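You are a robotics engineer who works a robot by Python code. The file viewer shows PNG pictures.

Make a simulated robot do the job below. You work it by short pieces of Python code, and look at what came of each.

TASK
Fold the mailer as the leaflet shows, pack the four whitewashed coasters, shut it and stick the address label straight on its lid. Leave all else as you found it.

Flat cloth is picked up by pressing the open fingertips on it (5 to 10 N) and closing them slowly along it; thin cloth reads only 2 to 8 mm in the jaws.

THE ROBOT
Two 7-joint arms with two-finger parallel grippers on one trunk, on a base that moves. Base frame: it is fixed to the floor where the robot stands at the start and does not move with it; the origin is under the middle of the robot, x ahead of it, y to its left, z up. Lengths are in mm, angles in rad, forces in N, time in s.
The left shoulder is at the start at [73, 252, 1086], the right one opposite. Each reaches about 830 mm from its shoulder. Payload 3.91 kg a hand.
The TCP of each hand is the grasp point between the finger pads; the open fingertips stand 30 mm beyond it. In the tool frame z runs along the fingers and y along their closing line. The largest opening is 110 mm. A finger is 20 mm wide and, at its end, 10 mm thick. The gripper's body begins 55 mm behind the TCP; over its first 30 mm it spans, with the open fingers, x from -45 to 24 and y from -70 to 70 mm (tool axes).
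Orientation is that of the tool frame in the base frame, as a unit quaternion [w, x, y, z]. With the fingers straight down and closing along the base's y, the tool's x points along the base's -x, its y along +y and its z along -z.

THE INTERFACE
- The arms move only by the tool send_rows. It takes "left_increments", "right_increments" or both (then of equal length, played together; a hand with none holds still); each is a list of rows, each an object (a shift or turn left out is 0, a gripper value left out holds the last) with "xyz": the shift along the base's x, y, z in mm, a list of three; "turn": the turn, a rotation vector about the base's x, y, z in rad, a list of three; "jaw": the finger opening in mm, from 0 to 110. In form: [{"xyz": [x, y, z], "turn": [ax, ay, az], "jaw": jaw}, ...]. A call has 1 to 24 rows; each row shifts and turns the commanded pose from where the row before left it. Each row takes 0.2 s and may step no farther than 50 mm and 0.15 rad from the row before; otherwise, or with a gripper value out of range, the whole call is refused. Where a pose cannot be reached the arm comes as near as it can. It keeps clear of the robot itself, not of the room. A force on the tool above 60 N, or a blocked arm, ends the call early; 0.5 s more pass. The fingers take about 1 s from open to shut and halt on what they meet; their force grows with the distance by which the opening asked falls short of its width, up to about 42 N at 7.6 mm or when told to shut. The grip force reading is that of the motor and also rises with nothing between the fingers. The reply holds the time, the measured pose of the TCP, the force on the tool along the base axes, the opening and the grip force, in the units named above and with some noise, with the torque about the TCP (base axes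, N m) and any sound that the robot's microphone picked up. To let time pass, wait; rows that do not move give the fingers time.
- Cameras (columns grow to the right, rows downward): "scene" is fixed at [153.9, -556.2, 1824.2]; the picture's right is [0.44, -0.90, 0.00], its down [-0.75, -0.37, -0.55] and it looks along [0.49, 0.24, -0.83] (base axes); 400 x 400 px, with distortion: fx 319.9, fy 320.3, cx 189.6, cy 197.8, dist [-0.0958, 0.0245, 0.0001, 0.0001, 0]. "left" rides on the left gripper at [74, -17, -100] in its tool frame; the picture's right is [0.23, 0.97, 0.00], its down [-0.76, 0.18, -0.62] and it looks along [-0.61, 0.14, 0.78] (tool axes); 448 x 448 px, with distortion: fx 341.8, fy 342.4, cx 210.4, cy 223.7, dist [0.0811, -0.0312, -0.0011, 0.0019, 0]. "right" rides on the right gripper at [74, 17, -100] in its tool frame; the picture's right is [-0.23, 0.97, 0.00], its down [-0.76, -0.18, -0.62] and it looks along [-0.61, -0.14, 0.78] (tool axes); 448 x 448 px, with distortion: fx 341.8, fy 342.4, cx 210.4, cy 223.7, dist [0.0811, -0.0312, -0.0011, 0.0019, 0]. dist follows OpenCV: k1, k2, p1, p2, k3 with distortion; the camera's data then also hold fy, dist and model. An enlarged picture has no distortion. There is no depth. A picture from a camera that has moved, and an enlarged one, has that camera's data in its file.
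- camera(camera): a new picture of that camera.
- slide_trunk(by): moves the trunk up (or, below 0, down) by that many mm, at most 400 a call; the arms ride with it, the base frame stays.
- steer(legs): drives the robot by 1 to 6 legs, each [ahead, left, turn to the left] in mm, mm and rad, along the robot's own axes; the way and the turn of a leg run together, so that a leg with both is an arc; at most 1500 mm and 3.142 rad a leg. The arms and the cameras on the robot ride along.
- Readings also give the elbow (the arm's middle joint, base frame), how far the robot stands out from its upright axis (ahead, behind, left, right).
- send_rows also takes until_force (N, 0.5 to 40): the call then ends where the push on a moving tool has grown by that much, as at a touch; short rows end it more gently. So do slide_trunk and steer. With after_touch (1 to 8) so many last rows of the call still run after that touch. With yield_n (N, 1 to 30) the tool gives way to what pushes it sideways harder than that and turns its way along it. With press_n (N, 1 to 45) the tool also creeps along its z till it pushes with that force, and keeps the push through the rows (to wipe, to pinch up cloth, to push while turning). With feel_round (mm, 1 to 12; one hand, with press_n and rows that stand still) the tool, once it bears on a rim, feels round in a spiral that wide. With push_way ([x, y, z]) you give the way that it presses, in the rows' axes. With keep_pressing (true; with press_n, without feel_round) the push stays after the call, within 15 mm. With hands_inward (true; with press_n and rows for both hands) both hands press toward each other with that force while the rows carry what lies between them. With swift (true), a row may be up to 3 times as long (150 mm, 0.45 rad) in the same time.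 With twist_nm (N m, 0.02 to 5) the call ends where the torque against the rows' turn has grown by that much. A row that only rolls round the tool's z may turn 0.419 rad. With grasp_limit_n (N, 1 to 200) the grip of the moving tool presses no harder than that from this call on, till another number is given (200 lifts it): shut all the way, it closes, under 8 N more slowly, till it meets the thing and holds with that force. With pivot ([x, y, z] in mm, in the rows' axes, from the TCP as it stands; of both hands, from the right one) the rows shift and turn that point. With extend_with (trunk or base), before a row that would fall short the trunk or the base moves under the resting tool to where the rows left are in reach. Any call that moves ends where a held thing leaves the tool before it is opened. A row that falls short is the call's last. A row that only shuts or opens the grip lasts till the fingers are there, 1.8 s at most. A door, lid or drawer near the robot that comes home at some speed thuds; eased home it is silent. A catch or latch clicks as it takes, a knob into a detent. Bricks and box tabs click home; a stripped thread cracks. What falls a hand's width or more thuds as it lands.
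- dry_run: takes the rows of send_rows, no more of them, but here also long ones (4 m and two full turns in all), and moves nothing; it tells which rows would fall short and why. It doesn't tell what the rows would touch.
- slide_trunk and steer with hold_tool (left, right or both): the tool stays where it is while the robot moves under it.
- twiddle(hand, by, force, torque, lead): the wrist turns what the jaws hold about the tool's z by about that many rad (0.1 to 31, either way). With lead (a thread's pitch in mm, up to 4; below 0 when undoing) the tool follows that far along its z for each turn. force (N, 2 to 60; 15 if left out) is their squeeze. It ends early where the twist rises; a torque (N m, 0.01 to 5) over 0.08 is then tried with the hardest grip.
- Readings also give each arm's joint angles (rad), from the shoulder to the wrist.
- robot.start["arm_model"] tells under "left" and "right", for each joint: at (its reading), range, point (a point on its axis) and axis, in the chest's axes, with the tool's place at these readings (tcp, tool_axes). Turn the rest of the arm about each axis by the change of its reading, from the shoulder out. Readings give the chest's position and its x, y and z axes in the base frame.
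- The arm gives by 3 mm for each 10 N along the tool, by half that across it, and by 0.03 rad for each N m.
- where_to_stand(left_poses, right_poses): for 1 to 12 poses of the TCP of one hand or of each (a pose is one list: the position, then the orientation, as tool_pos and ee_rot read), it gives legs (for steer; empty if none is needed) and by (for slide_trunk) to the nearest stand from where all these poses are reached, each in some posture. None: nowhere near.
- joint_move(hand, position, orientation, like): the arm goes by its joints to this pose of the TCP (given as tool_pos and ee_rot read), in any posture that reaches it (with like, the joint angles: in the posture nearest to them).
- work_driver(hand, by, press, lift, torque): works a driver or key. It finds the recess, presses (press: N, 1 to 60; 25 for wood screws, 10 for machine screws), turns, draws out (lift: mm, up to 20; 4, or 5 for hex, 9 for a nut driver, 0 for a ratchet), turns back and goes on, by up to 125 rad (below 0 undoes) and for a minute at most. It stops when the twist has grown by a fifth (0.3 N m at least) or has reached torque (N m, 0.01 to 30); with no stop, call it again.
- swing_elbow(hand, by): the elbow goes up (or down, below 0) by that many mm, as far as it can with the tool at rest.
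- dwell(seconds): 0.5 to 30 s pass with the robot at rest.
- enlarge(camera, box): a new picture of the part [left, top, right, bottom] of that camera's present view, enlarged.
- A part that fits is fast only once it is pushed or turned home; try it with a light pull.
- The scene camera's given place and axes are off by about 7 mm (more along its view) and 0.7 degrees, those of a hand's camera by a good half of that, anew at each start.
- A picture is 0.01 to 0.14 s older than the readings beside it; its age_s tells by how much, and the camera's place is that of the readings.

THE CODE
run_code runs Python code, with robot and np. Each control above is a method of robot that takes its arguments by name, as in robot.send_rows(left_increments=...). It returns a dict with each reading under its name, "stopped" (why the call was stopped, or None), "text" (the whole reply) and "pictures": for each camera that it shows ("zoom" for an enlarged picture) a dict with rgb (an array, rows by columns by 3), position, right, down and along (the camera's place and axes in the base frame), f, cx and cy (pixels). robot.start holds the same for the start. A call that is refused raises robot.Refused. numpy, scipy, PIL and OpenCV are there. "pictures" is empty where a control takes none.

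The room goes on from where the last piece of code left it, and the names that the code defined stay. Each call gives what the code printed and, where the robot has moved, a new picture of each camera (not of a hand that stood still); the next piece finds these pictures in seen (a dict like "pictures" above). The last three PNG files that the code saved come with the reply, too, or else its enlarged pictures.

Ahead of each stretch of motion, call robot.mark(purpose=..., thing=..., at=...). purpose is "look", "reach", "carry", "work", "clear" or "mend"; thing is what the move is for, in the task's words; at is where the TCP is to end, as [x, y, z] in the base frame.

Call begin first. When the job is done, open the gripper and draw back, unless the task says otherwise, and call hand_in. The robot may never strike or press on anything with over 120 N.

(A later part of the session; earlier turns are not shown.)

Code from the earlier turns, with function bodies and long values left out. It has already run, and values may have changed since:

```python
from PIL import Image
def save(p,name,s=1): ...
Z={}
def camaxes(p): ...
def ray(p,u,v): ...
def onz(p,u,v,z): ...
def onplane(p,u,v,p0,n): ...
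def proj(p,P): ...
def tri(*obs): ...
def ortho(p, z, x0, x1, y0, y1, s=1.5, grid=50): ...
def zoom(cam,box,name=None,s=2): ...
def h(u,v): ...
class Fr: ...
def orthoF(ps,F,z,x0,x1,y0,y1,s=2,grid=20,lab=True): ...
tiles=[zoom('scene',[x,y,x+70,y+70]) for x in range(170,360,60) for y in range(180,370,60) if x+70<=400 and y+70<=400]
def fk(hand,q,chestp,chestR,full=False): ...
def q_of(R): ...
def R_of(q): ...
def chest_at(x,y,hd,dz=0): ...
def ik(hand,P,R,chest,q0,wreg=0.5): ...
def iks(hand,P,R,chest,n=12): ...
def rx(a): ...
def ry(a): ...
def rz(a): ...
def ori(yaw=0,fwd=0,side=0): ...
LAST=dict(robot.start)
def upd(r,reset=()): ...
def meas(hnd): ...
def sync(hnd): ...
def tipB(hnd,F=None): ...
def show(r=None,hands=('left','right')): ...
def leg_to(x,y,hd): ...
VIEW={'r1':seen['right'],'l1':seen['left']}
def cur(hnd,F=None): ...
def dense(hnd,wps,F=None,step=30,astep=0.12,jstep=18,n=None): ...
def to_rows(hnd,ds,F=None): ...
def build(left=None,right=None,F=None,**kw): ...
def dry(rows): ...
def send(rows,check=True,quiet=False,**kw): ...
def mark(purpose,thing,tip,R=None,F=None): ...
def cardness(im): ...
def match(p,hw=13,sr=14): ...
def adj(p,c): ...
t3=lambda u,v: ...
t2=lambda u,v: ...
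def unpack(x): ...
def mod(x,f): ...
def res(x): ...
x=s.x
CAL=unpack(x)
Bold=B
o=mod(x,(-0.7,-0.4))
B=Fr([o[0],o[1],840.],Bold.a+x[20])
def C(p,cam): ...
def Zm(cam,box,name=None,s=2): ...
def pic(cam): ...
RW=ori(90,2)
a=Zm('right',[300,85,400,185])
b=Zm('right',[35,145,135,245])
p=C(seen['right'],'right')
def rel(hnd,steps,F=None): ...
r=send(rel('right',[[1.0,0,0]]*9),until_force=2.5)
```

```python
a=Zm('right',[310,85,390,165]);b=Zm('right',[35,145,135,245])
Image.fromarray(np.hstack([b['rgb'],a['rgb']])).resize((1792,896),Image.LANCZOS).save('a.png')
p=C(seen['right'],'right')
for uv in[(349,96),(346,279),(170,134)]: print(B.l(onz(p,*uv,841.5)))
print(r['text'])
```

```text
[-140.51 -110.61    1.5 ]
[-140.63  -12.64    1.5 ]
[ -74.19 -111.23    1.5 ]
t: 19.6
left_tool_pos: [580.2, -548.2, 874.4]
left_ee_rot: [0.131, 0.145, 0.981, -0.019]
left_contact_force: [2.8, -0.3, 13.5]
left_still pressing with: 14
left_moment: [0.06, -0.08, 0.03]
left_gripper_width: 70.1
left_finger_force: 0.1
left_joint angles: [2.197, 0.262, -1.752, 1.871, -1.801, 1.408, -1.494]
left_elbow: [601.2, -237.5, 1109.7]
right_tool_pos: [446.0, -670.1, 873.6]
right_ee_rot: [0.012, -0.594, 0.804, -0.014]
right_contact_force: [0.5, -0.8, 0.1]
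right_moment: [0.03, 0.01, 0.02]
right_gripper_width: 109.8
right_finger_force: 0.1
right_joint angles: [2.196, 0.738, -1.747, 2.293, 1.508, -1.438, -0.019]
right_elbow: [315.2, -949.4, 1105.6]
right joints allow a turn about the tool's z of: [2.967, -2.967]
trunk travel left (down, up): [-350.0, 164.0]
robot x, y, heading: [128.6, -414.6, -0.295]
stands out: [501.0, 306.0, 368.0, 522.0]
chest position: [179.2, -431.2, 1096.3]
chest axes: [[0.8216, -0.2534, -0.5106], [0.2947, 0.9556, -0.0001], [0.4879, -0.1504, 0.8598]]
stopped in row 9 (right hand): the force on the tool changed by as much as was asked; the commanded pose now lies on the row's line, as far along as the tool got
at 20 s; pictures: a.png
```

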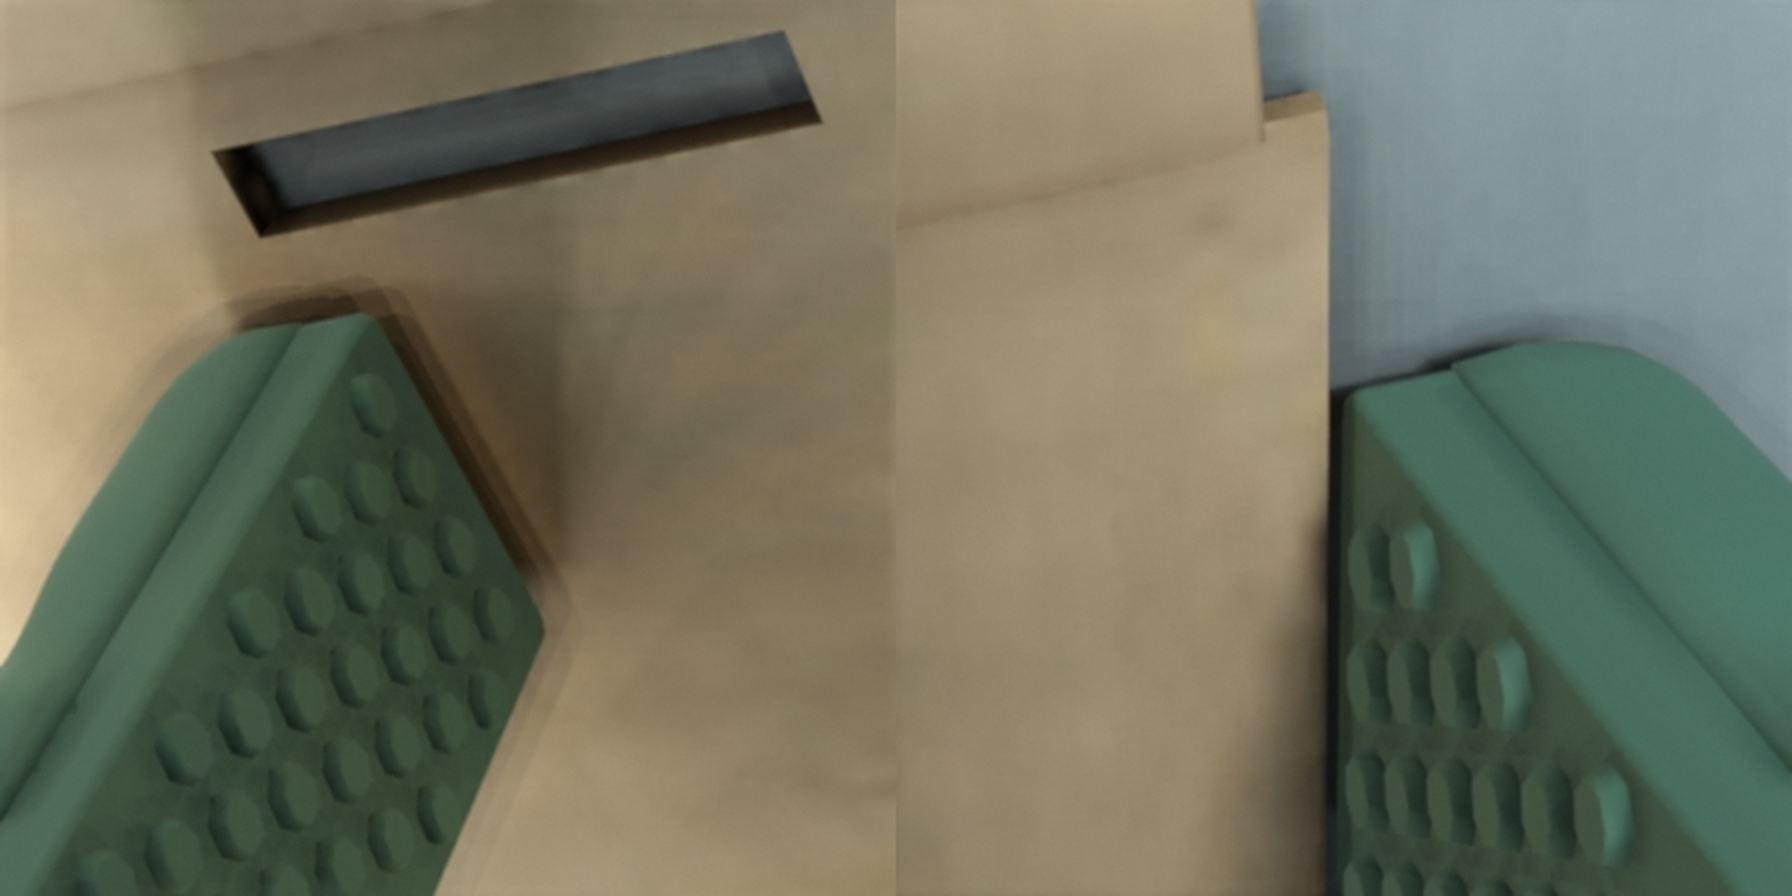

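```python
def arc_steps(R,zs,dirv,z0=0):
    out=[];pu=R-np.sqrt(R*R-z0*z0);pz=z0
    for z in zs:
        u=R-np.sqrt(R*R-z*z); out.append([dirv[0]*(u-pu),dirv[1]*(u-pu),z-pz]); pu,pz=u,z
    return out
st_=[[0,0,-0.5],[0,0,0]]+arc_steps(69.5,[1,3,6,9,12,15,18,21,24,27,30],(1,0))
r=send(rel('right',st_),press_n=4,push_way=B.d([1,0,0]).tolist()); show(None,['left'])
```

```text
stopped: None ["right joints allow a turn about the tool's z of: [2.967, -2.793]"]
  right tip [-66.  -90.7  31.8] z [ 0.04  0.   -1.  ] y [-1.   -0.   -0.04] F [-0.4 -0.5  0.3] jaw 109.8 g 0.0 q [ 2.24  0.74 -1.7   2.23  1.59 -1.48 -0.08]
  left tip [15.7 66.6  5.9] z [ 0.26  0.   -0.96] y [-0.01  1.    0.  ] F [ 3.8  0.9 15.2] jaw 70.1 g 0.0 q [ 2.2   0.26 -1.75  1.87 -1.8   1.41 -1.49]
at 23 s; pictures: scene, right
```

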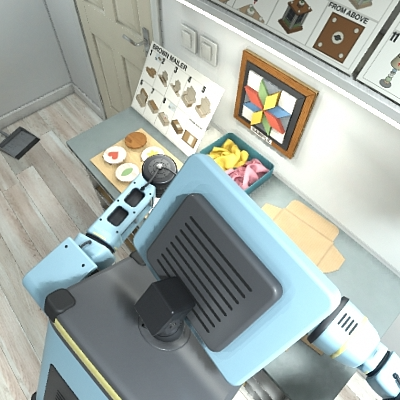

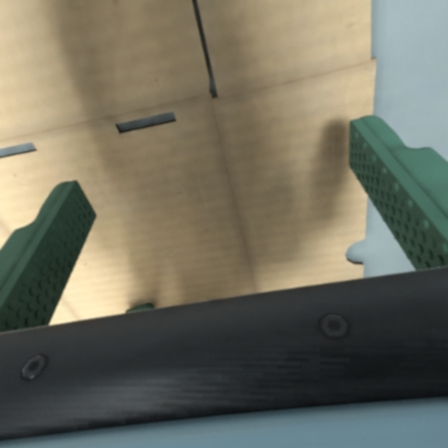

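```python
p=C(seen['right'],'right')
for uv in[(376,60),(363,275),(215,97),(175,114),(119,132)]: print(B.l(onz(p,*uv,841.5)))
a=Zm('right',[160,0,400,240]); b=Zm('left',[0,0,448,448])
Image.fromarray(np.hstack([b['rgb'],a['rgb']])).resize((1792,896),Image.LANCZOS).save('a.png')
```

```text
[-139.53 -109.77    1.5 ]
[-139.87   22.3     1.5 ]
[ -72.19 -110.66    1.5 ]
[ -52.22 -107.21    1.5 ]
[ -22.87 -104.51    1.5 ]
at 23 s; pictures: a.png
```

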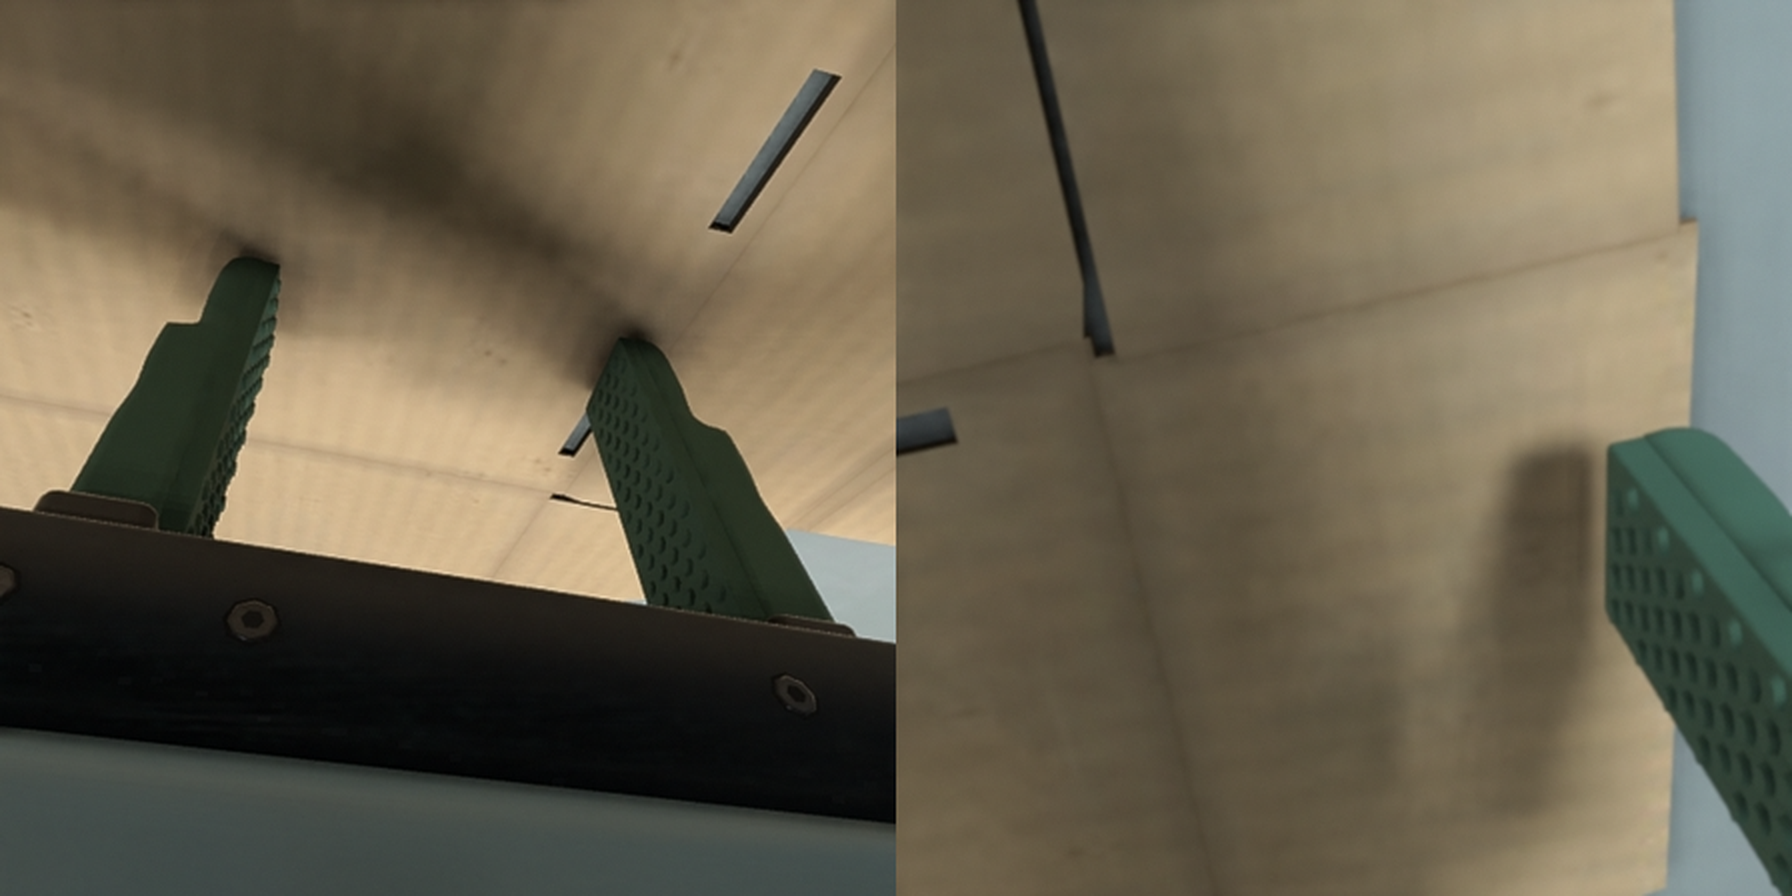

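```python
r=upd(robot.send_rows(left_increments=[{'xyz':[0,0,0]}]*2,press_n=22,push_way=[0,0,-1],keep_pressing=True)); show(r,['left'])
RW=ori(90,1.5)
mark('mend','mailer front wall edge',[-88,-88,2],RW)
r=send(build(right=[([-88,-88,20],RW,None,2),([-88,-88,8],RW,None,2)]),quiet=True)
r=send(build(right=[([-88,-88,-3],RW,None,6)]),until_force=2)
r=send(rel('right',[[0,0,-0.4],[0,0,0],[0,0,0]]))
```

```text
stopped: None ["left joints allow a turn about the tool's z of: [1.396, -4.712]"]
  left tip [15.6 66.6  5.8] z [ 0.26  0.   -0.96] y [-0.01  1.    0.  ] F [ 3.2  2.1 21.7] jaw 70.1 g 0.0 q [ 2.2   0.26 -1.75  1.87 -1.8   1.41 -1.49]
stopped: stopped in row 5 (right hand): the force on the tool changed by as much as was asked; the commanded pose now lies on the row's line, as far along as the tool got ["right joints allow a turn about the tool's z of: [2.967, -2.967]", "stopped in row 5 (right hand): the force on the tool changed by as much as was asked; the commanded pose now lies on the row's line, as far along as the tool got"]
  right tip [-87.3 -86.4   1.1] z [ 0.02  0.   -1.  ] y [-1.   -0.   -0.02] F [-0.6  0.1  0.5] jaw 109.8 g 0.2 q [ 2.17  0.73 -1.73  2.29  1.51 -1.45 -0.01]
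stopped: None ["right joints allow a turn about the tool's z of: [2.967, -2.967]"]
  right tip [-87.7 -87.3   1.7] z [ 0.02 -0.   -1.  ] y [-1.   -0.   -0.02] F [ 0.9 -0.8  1.6] jaw 109.8 g 0.1 q [ 2.17  0.73 -1.73  2.29  1.51 -1.45 -0.01]
at 27 s; pictures: scene, right
```

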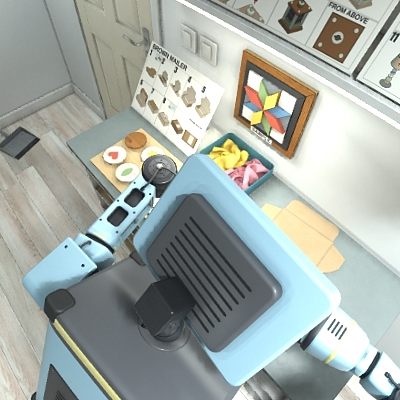

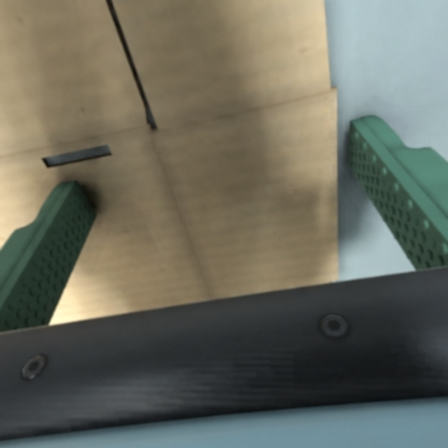

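```python
mark('work','fold the mailer front wall up',[-75,-87,35],RW)
r=send(rel('right',[[1.5,0,0],[1.5,0,0]]+[[0,0,0]]*5),press_n=7,push_way=B.d([1,0,0]).tolist(),keep_pressing=True); show(None,['left'])
print(LAST['right_moment'])
a=Zm('right',[310,85,390,165],'a.png')
```

```text
stopped: None ["right joints allow a turn about the tool's z of: [2.967, -2.967]"]
  right tip [-83.  -87.2   1.7] z [ 0.02  0.   -1.  ] y [-1.   -0.   -0.02] F [-4.4 -1.7  2.2] jaw 109.8 g 0.1 q [ 2.17  0.72 -1.73  2.27  1.51 -1.45 -0.03]
  left tip [15.6 66.5  5.8] z [ 0.27  0.   -0.96] y [-0.01  1.    0.  ] F [ 3.1  1.7 23.1] jaw 70.2 g 0.0 q [ 2.2   0.26 -1.75  1.87 -1.81  1.41 -1.49]
[0.02, 0.05, 0.06]
at 29 s; pictures: scene, right, a.png
```

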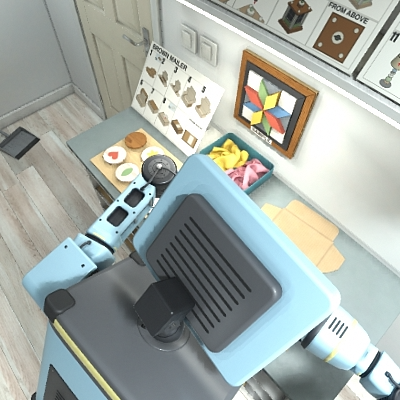

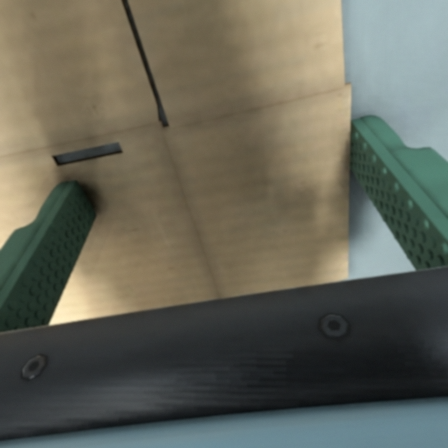

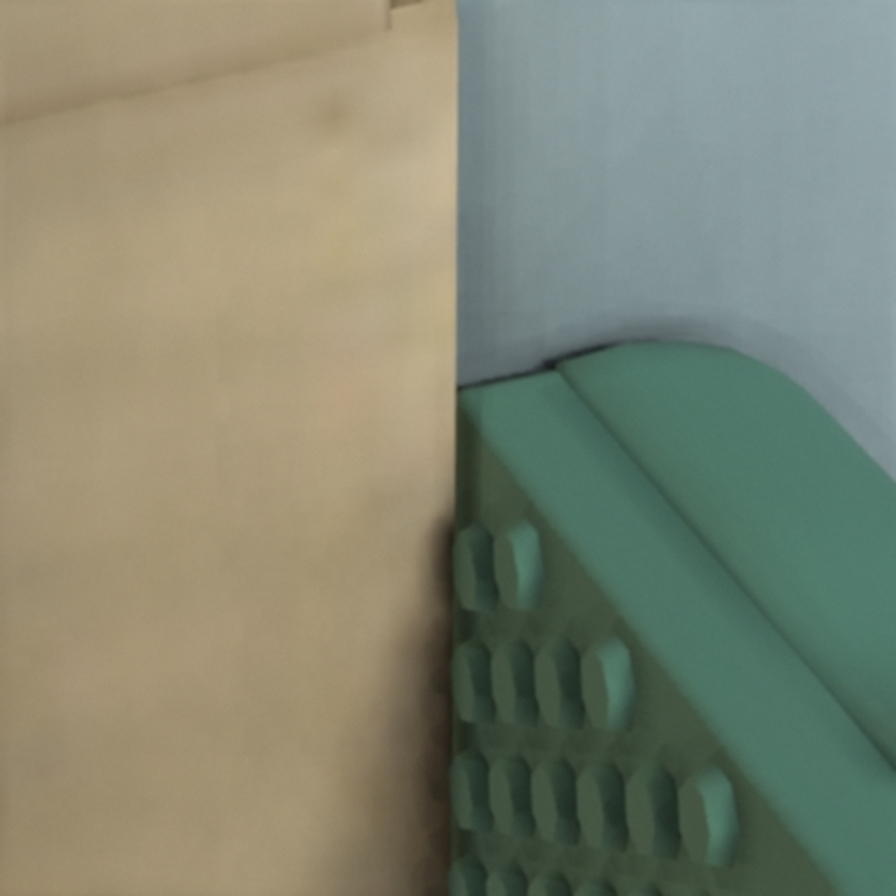

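```python
r=send(rel('right',[[0,0,0]]+arc_steps(69.5,[2,5,8],(1,0))),press_n=7,push_way=B.d([1,0,0]).tolist(),keep_pressing=True); show(None,['left'])
a=Zm('right',[310,85,390,165],'a.png')
```

```text
stopped: None ["right joints allow a turn about the tool's z of: [2.967, -2.967]"]
  right tip [-81.9 -86.7   7.3] z [ 0.02 -0.   -1.  ] y [-1.   -0.01 -0.02] F [-6.6 -1.7 -1. ] jaw 109.8 g 0.4 q [ 2.18  0.72 -1.72  2.27  1.53 -1.46 -0.04]
  left tip [15.7 66.4  5.8] z [ 0.27  0.   -0.96] y [-0.01  1.    0.  ] F [ 3.3  1.4 22.4] jaw 70.2 g 0.1 q [ 2.2   0.26 -1.75  1.87 -1.81  1.41 -1.49]
at 30 s; pictures: scene, right, a.png
```

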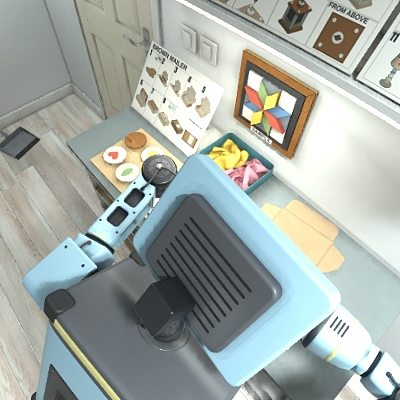

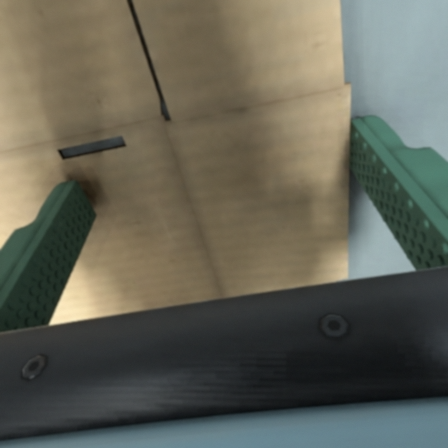

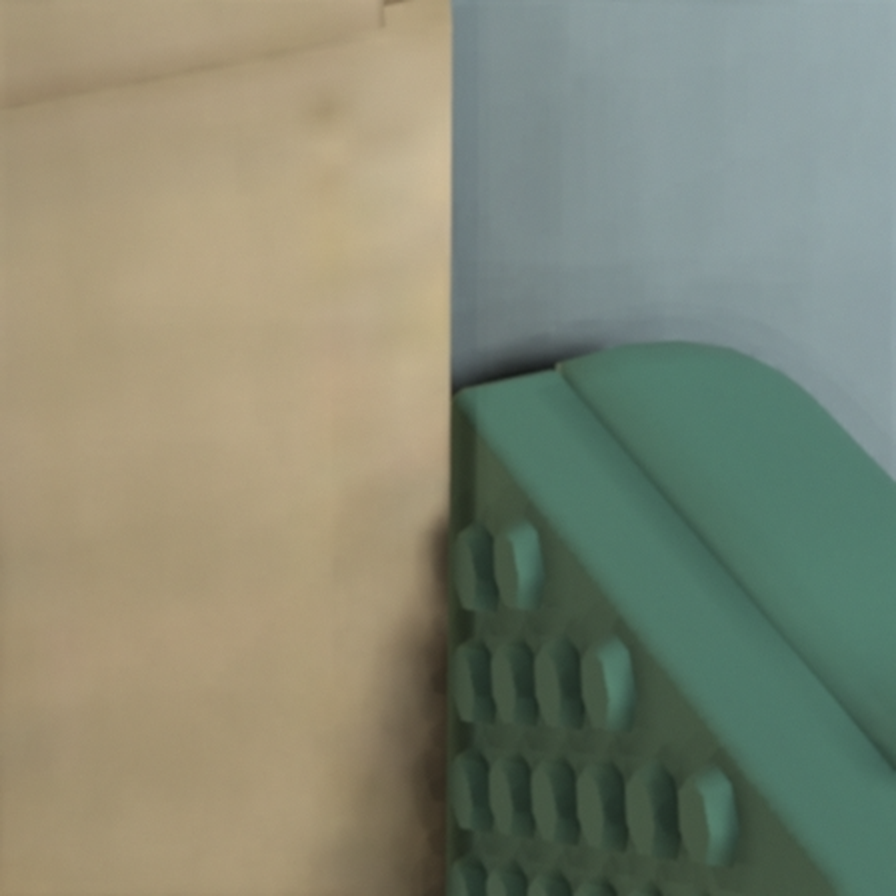

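```python
r=send(rel('right',arc_steps(69.5,[10,14,18,22,26,30,34,37,40],(1,0),6)),press_n=6,push_way=B.d([1,0,0]).tolist(),keep_pressing=True); show(None,['left'])
```

```text
stopped: None ["right joints allow a turn about the tool's z of: [3.142, -2.793]"]
  right tip [-56.3 -87.6  43. ] z [ 0.02  0.   -1.  ] y [-1.   -0.   -0.02] F [-1.1 -0.  -0.2] jaw 109.8 g 0.0 q [ 2.23  0.72 -1.66  2.19  1.62 -1.51 -0.11]
  left tip [15.7 66.4  5.8] z [ 0.26  0.   -0.96] y [-0.01  1.    0.  ] F [ 2.7  0.7 23.1] jaw 70.2 g 0.0 q [ 2.2   0.26 -1.75  1.87 -1.8   1.41 -1.49]
at 32 s; pictures: scene, right
```

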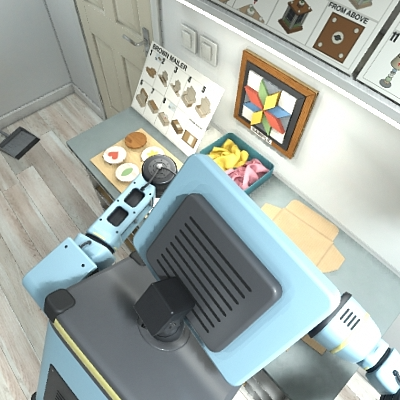

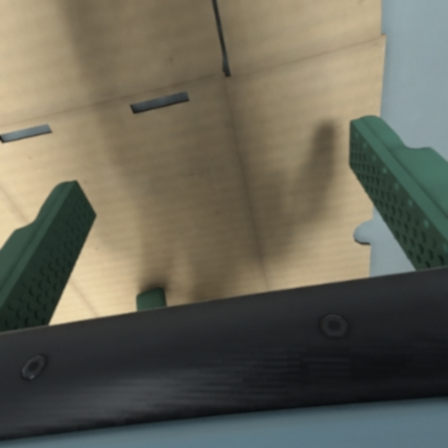

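```python
p=C(seen['right'],'right')
for uv in[(386,34),(371,270),(229,76)]: print(B.l(onz(p,*uv,841.5)))
RW=ori(90,1.5)
mark('mend','mailer front wall edge',[-87,-87,2],RW)
r=send(build(right=[([-86,-87,26],RW,None,2),([-87,-87,8],RW,None,2)]),quiet=True)
r=send(build(right=[([-87,-87,-3],RW,None,6)]),until_force=2,quiet=True)
mark('work','fold the mailer front wall up',[-70,-87,45],RW)
rows=rel('right',[[0,0,-0.5],[0,0,0],[0,0,0],[0,0,0],[0,0,0]]); rows['right'][0]['jaw']=80
r=send(rows,grasp_limit_n=6); show(None,['left'])
a=Zm('right',[300,85,380,165],'a.png')
```

```text
[-138.21 -111.15    1.5 ]
[-140.57   35.18    1.5 ]
[ -71.51 -110.57    1.5 ]
stopped: None ["right joints allow a turn about the tool's z of: [2.967, -2.967]"]
  right tip [-89.1 -87.4   1.2] z [ 0.03 -0.01 -1.  ] y [-1.   -0.01 -0.03] F [-6.  -0.4  1.8] jaw 93.1 g 3.6 q [ 2.15  0.72 -1.71  2.3   1.5  -1.48 -0.  ]
  left tip [15.8 66.3  5.8] z [ 0.27  0.   -0.96] y [-0.01  1.   -0.  ] F [ 2.5  1.3 22.6] jaw 70.1 g 0.0 q [ 2.2   0.26 -1.75  1.87 -1.81  1.41 -1.49]
at 42 s; pictures: scene, right, a.png
```

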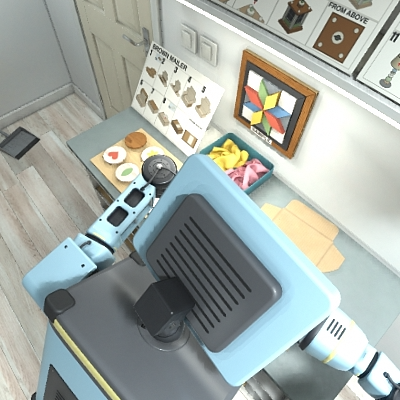

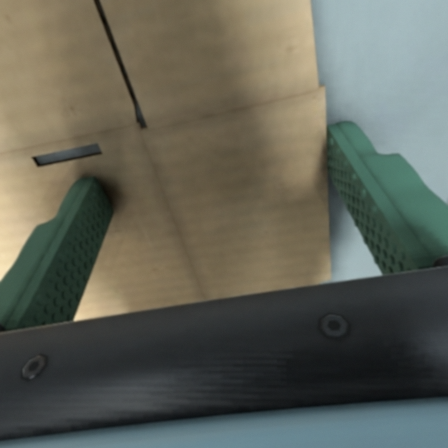

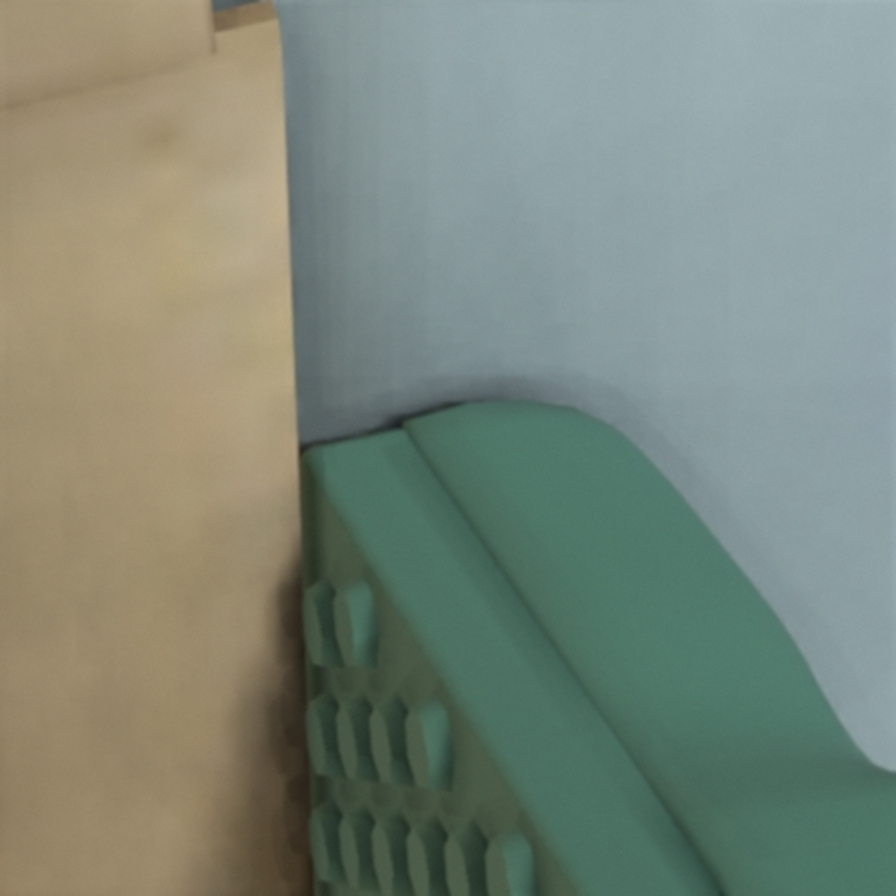

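```python
st_=arc_steps(69.5,[4,12,21,30,39,47],(1,0)); st_[0][0]+=1.0; st_[1][0]+=0.5
r=send(rel('right',st_),grasp_limit_n=7); show(None,['left'])
```

```text
stopped: None ["right joints allow a turn about the tool's z of: [2.967, -2.793]"]
  right tip [-67.9 -86.7  49.4] z [ 0.03 -0.   -1.  ] y [-1.   -0.   -0.03] F [ 0.3 -0.6 -0.5] jaw 80.7 g 0.0 q [ 2.22  0.72 -1.62  2.22  1.63 -1.54 -0.08]
  left tip [16.3 66.3  5.8] z [ 0.27  0.   -0.96] y [-0.01  1.    0.  ] F [ 3.2  1.  23.1] jaw 70.1 g 0.1 q [ 2.2   0.26 -1.75  1.87 -1.81  1.41 -1.49]
at 46 s; pictures: scene, right
```

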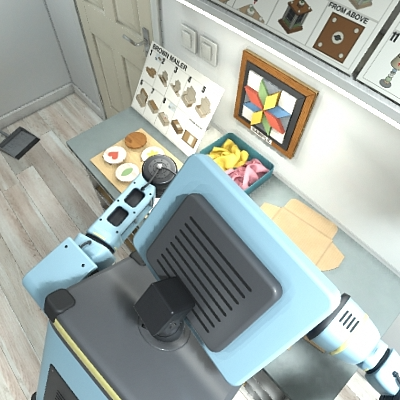

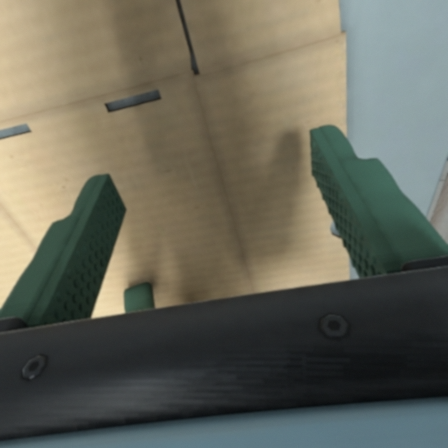

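```python
a=Zm('right',[150,0,390,240],'a.png',3); b=Zm('right',[280,10,380,110],'b.png')
p=C(seen['right'],'right')
for uv in[(347,33),(351,279),(197,74),(160,98),(108,111)]: print(B.l(onz(p,*uv,841.5)))
```

```text
[-133.04 -113.68    1.5 ]
[-138.42   47.69    1.5 ]
[ -65.77 -112.78    1.5 ]
[ -45.04 -106.08    1.5 ]
[ -17.   -105.51    1.5 ]
at 46 s; pictures: a.png, b.png
```

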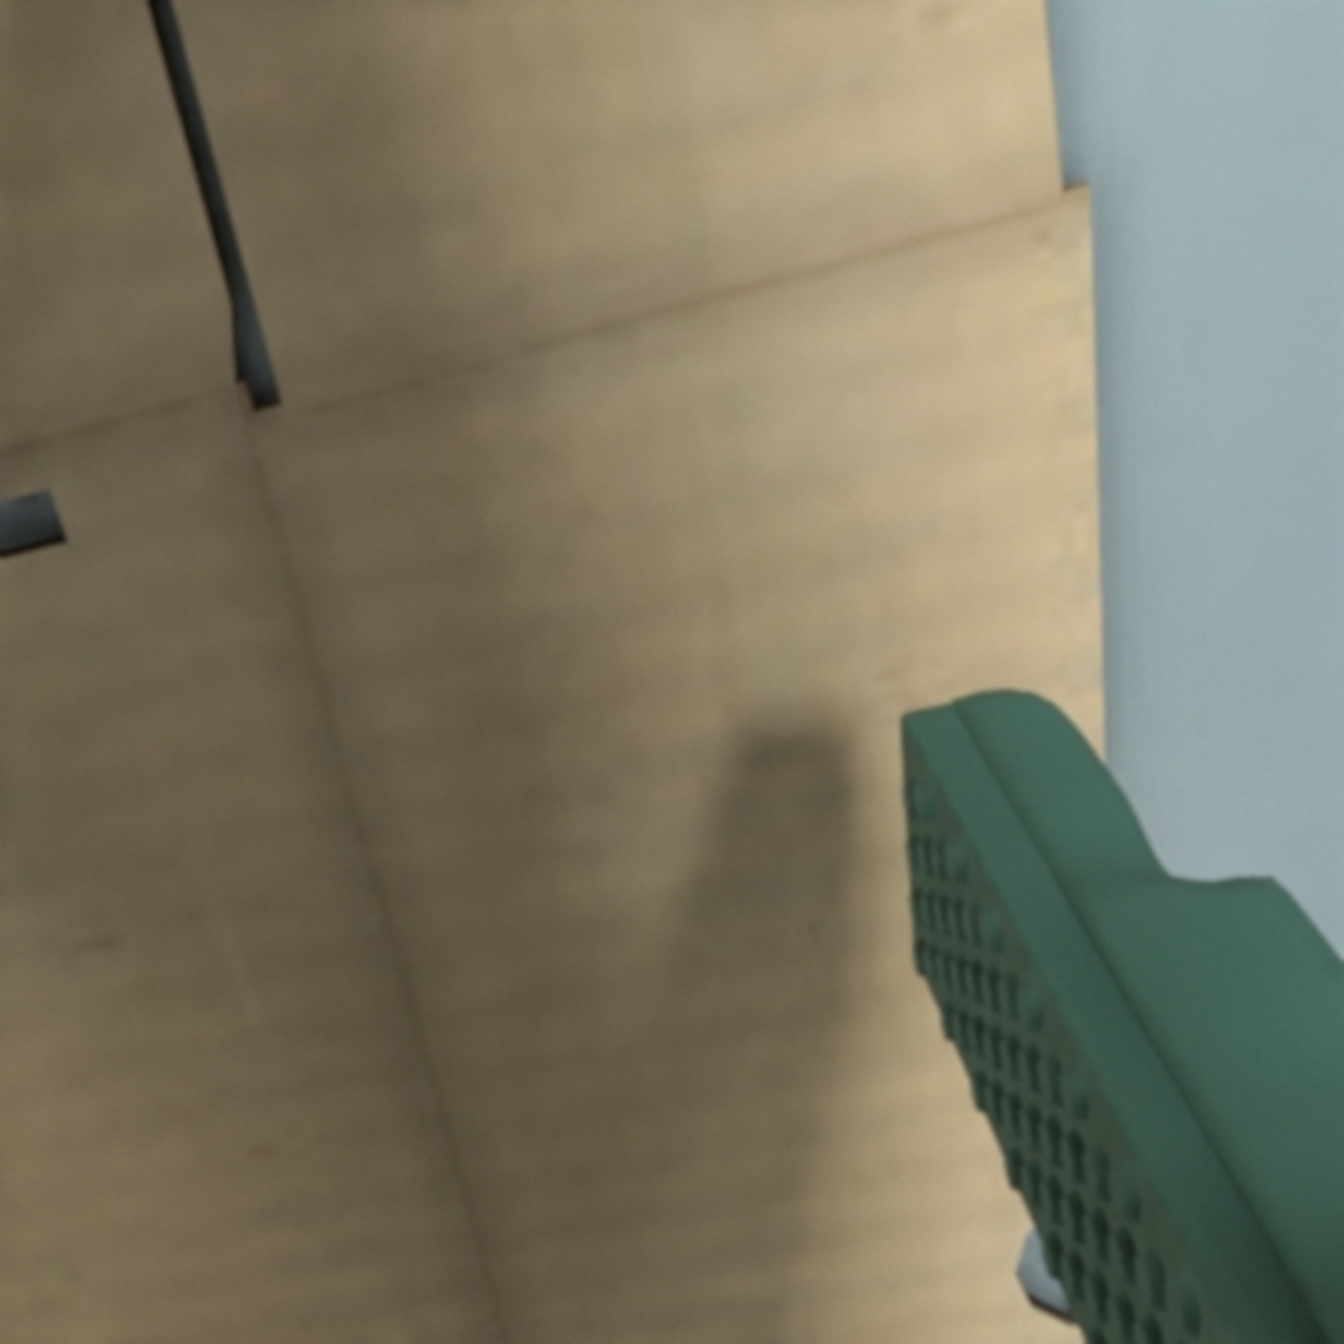

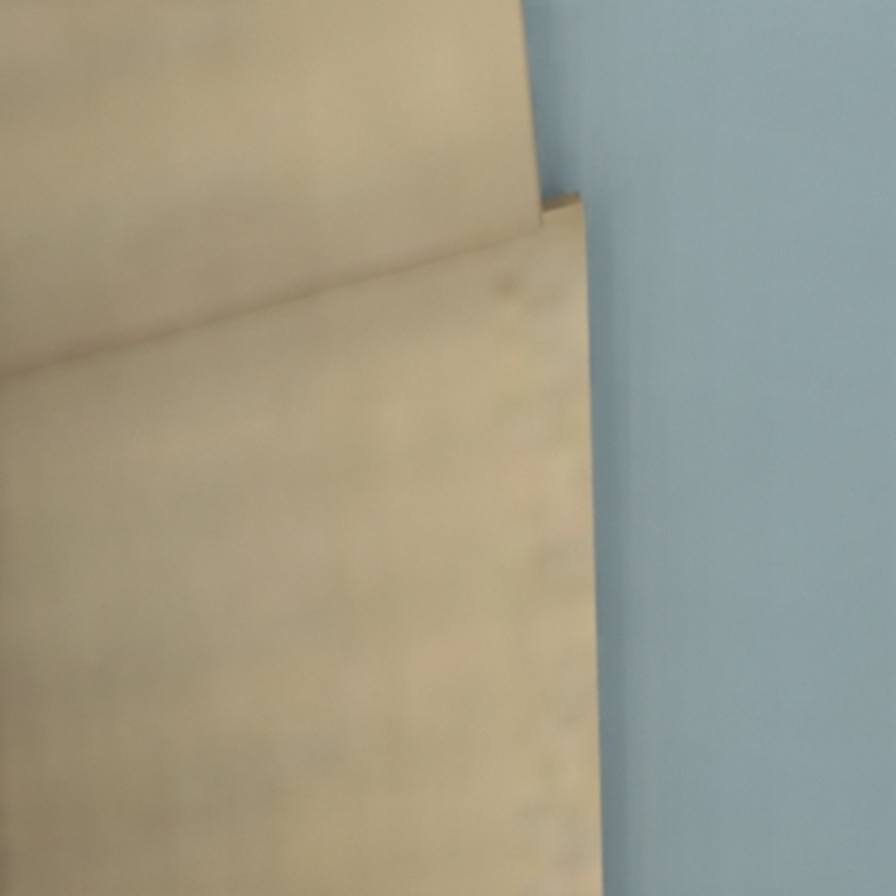

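```python
a=orthoF([C(p,'scene') for p in [Z['all'],Z['box']]+tiles],B,0,-260,420,-440,440,1.2,20)
b=orthoF(C(VIEW['r1'],'right'),B,0,-260,420,-200,300,1.2,20)
Image.fromarray(np.hstack([a,b])).save('a.png')
p=C(VIEW['r1'],'right'); print(B.l(onz(p,342,5,840)),B.l(onz(p,315,280,840)))
print(B.l(LAST['robot x, y, heading'][:2]+[840]))
```

```text
[-190.35  -90.18    0.  ] [-157.1   231.19    0.  ]
[-462.89   60.53    0.  ]
at 46 s; pictures: a.png
```

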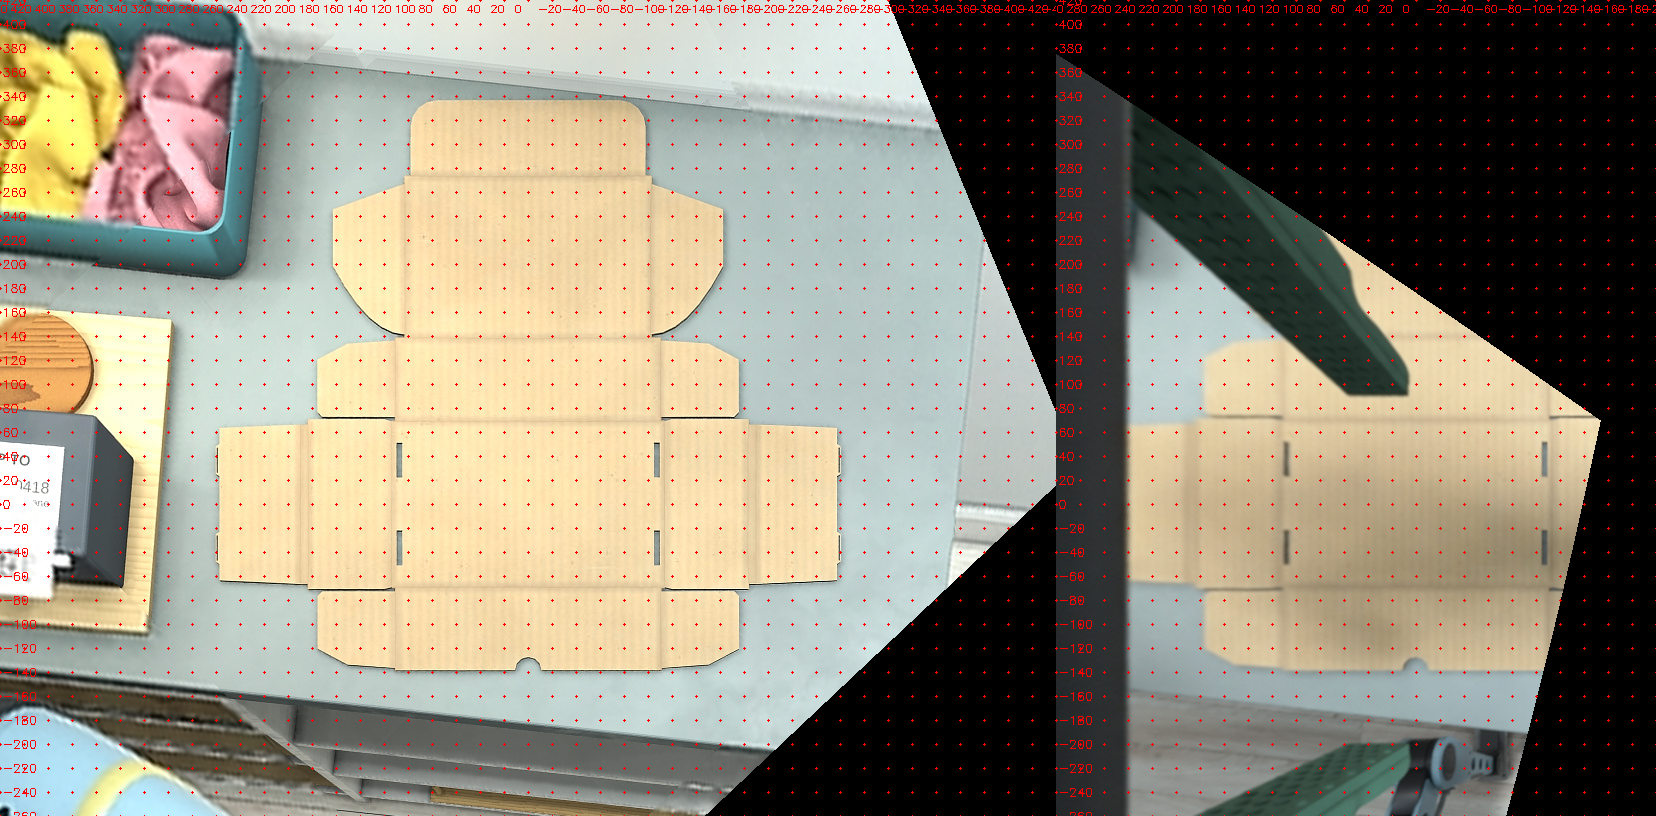

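```python
K=Fr(B.w([-181,0,0]),B.a-np.radians(5.9)); print(np.degrees(K.a))
B1=B
Bn=Fr(K.w([113,10,0]),K.a)
dth=np.degrees(Bn.a-B1.a)-2.0
tl,Rl,_=cur('left')
tgt=B1.l(Bn.w([15.8,66.3,0])); tgt[2]=tl[2]+3
RW=ori(90,12)
# right hand: above and before the overhanging edge
Rr=B1.R.T@Bn.R@RW; tr=B1.l(Bn.w([-96,-88,45]))
rows=build(left=[(tl+[0,0,3],None,None,1),(tgt,rz(dth)@Rl,None,9)],right=[(tr,Rr,110,10)])
print(dry(rows),tgt,dth)
robot.mark(purpose='work',thing='slide the mailer so its front wall overhangs',at=(B1.w(tgt)+[0,0,29]).tolist())
r=send(rows,quiet=True); B=Bn; show(r)
```

```text
-23.018500240326482
(10, 'right hand would fall short: row 7, 8, 9, 10 (row 7: joint 4 at its end (1 is at the shoulder); short by 8.0 mm and 0.017 rad; the last pose is in reach with the trunk moved by 150.0 mm; with extend_with the robot looks for a place from which the rows are in reach)') [-45.04  62.66   8.78] -7.899999999999999
DRY: right hand would fall short: row 7, 8, 9, 10 (row 7: joint 4 at its end (1 is at the shoulder); short by 8.0 mm and 0.017 rad; the last pose is in reach with the trunk moved by 150.0 mm; with extend_with the robot looks for a place from which the rows are in reach)
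Traceback (most recent call last):
  File "code35", line 14, in <module>
    r=send(rows,quiet=True); B=Bn; show(r)
  File "code17", line 41, in send
    if t!='every row is in reach': print('DRY:',t); raise RuntimeError('dry run')
                                                    ^^^^^^^^^^^^^^^^^^^^^^^^^^^^^
RuntimeError: dry run
at 46 s; pictures: scene
```

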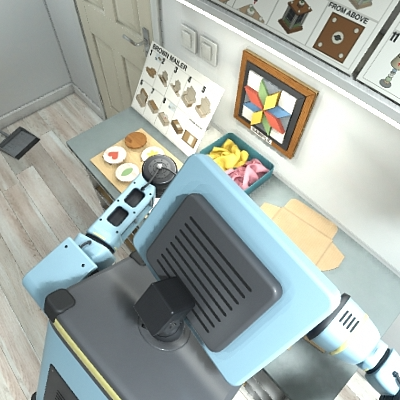

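```python
rows=build(left=[(tl+[0,0,3],None,None,1),(tgt,rz(dth)@Rl,None,9)])
robot.mark(purpose='work',thing='slide the mailer so its front wall overhangs',at=(B1.w(tgt)+[0,0,29]).tolist())
r=send(rows,quiet=True); B=Bn; show(r)
st=B.w([-490,60,0]); lg=leg_to(st[0],st[1],B.a); print(lg)
mark('reach','mailer front wall',[-96,-88,45])
r=upd(robot.steer(legs=[lg],hold_tool='left')); show(r); print(B.l(LAST['robot x, y, heading'][:2]+[840]))
```

```text
stopped: None ["left joints allow a turn about the tool's z of: [1.571, -4.712]"]
  left tip [16.8 65.5  5.2] z [ 0.27 -0.01 -0.96] y [ 0.03  1.   -0.  ] F [ 5.7  2.6 16.8] jaw 70.1 g 0.0 q [ 2.2   0.27 -1.75  2.07 -1.84  1.43 -1.43]
  right tip [  8.5 -84.8  48.9] z [ 0.03 -0.   -1.  ] y [-0.99 -0.11 -0.03] F [ 0.7 -0.4 -0.7] jaw 80.7 g 0.1 q [ 2.22  0.72 -1.62  2.23  1.63 -1.54 -0.07]
[-88.22699629949113, 43.55324663104097, -0.10674861806480312]
stopped: None []
  left tip [13.4 65.1  5.2] z [ 0.27 -0.01 -0.96] y [0.04 1.   0.  ] F [ 2.1  1.3 16.1] jaw 70.2 g 0.0 q [ 2.18  0.27 -1.74  1.79 -1.81  1.39 -1.62]
  right tip [-97.1 -88.3  48.9] z [ 0.03 -0.   -1.  ] y [-1.   -0.   -0.03] F [ 1.   0.3 -0.3] jaw 80.1 g 0.1 q [ 2.22  0.72 -1.62  2.23  1.63 -1.54 -0.07]
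[-493.76   55.88    0.  ]
at 52 s; pictures: scene, right, left
```

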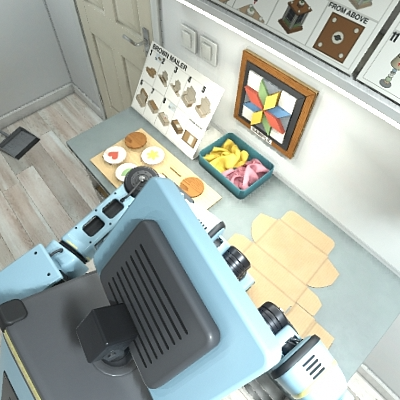

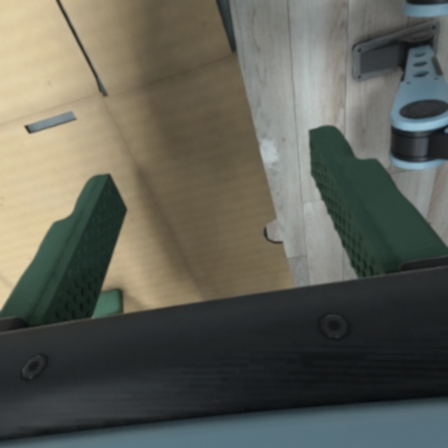

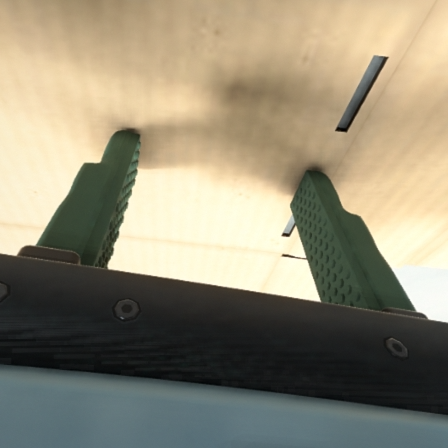

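```python
zs=Zm('scene',[215,195,385,365])
a=orthoF(zs,B,1.5,-180,420,-300,300,1.5,20); b=orthoF(C(seen['right'],'right'),B,1.5,-180,420,-200,200,1.5,20)
Image.fromarray(np.hstack([a,b])).save('a.png')
def fit2d(model,obs):
    m=np.array(model,float);o=np.array(obs,float)[:,:2]; mc,oc=m.mean(0),o.mean(0)
    H=(m-mc).T@(o-oc); a=np.arctan2(H[0,1]-H[1,0],H[0,0]+H[1,1]); R=np.array([[np.cos(a),-np.sin(a)],[np.sin(a),np.cos(a)]])
    t=oc-R@mc; return Fr([t[0],t[1],840],a),(o-(m@R.T+t)).round(1)
pr=C(seen['right'],'right');pl=C(seen['left'],'left')
mo=[(-72,-110.5),(-138.8,-110.5),(-51,-104.8),(-22,-104.8),(-51,104.8),(-51,109.7),(-22,104.8),(-22,109.7),(72,110.5)]
ob=[onz(pr,104,96,841.5),onz(pr,236,52,841.5),onz(pr,76,119,841.5),onz(pr,29,133,841.5),onz(pl,374,55,842),onz(pl,388,57,842),onz(pl,335,130,842),onz(pl,346,132,842),onz(pl,282,255,842)]
F,e=fit2d(mo,ob); print(K.l(F.o),np.degrees(F.a-K.a),e.T)
```

```text
[128.15  10.67   0.  ] 3.754295511283437 [[ 0.8  0.2 -0.2 -0.9  0.1  0.  -0.1  0.1 -0.1]
 [-0.2 -0.3  0.9  1.2 -0.5 -0.9 -0.3 -0.8  1.1]]
at 52 s; pictures: a.png
```

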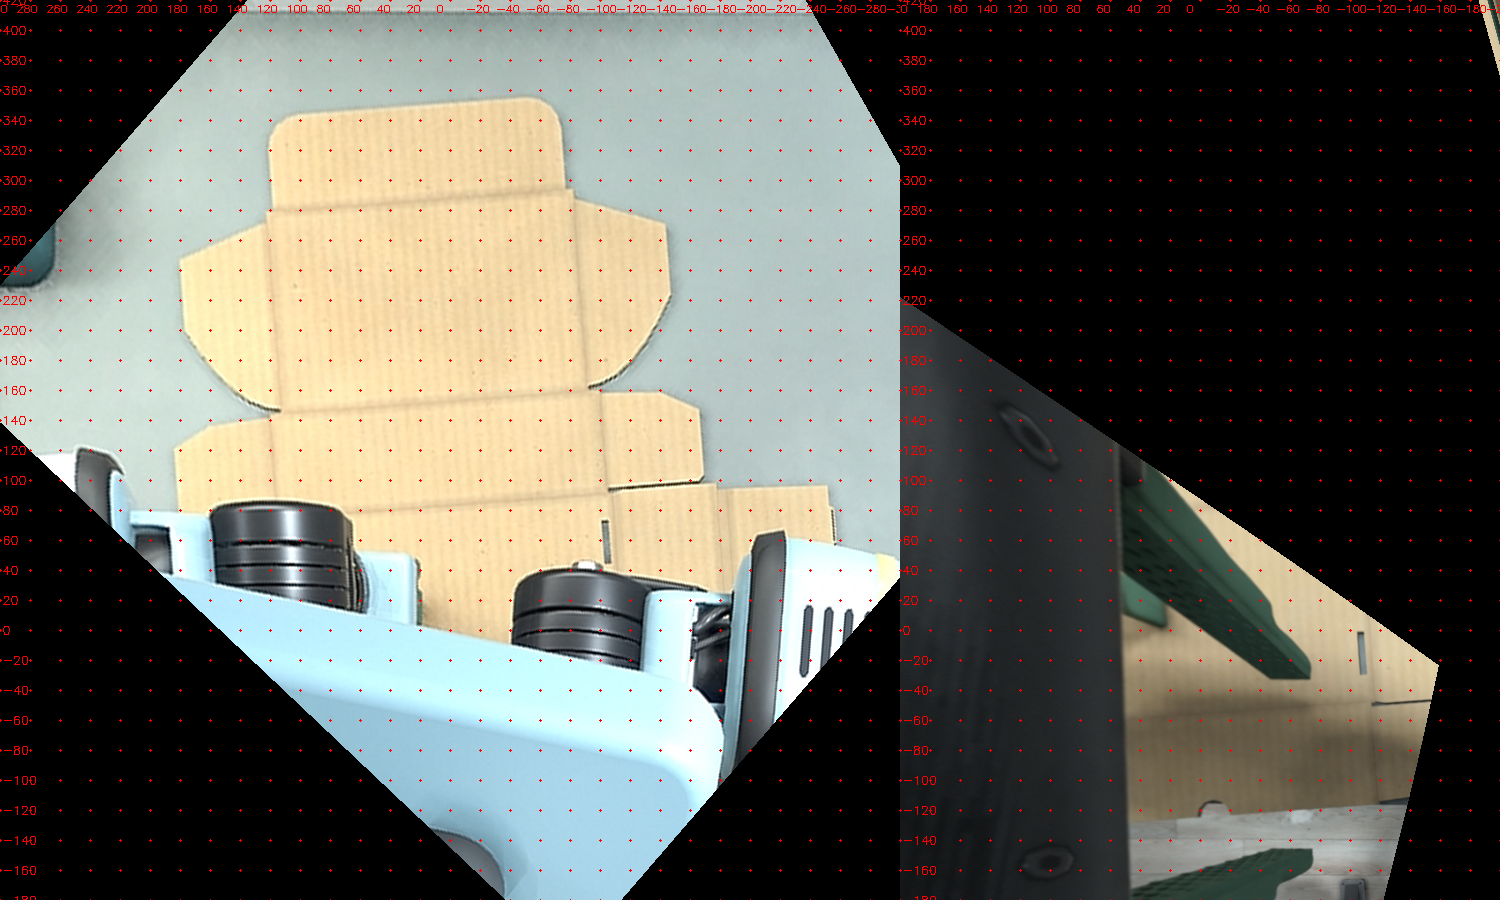

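```python
Fb=F
tl,Rl,_=cur('left'); hb=Fb.l(B.w(tl)); print(hb)
Bn=Fr(K.w([102,10,0]),K.a)
tgt=B.l(Bn.w(hb))+[-4,0,0]; tgt[2]=tl[2]
print(tl,tgt)
mark('work','slide the mailer so its front wall overhangs',tgt,Rl)
r=send(build(left=[(tgt,rz(-5.5)@Rl,None,6)]))
pr=pic('right');pl=pic('left'); save(pr,'a.png',2); save(pl,'b.png',2)
```

```text
[ 2.46 64.44  5.2 ]
[13.38 65.13  5.2 ] [-12.54  64.44   5.2 ]
stopped: None ["left joints allow a turn about the tool's z of: [1.396, -4.887]"]
  left tip [-13.7  64.8   5.2] z [ 0.27 -0.03 -0.96] y [0.13 0.99 0.  ] F [1.1 0.3 2.8] jaw 70.2 g 0.1 q [ 2.19  0.29 -1.74  1.89 -1.82  1.39 -1.63]
at 53 s; pictures: scene, left, a.png, b.png
```

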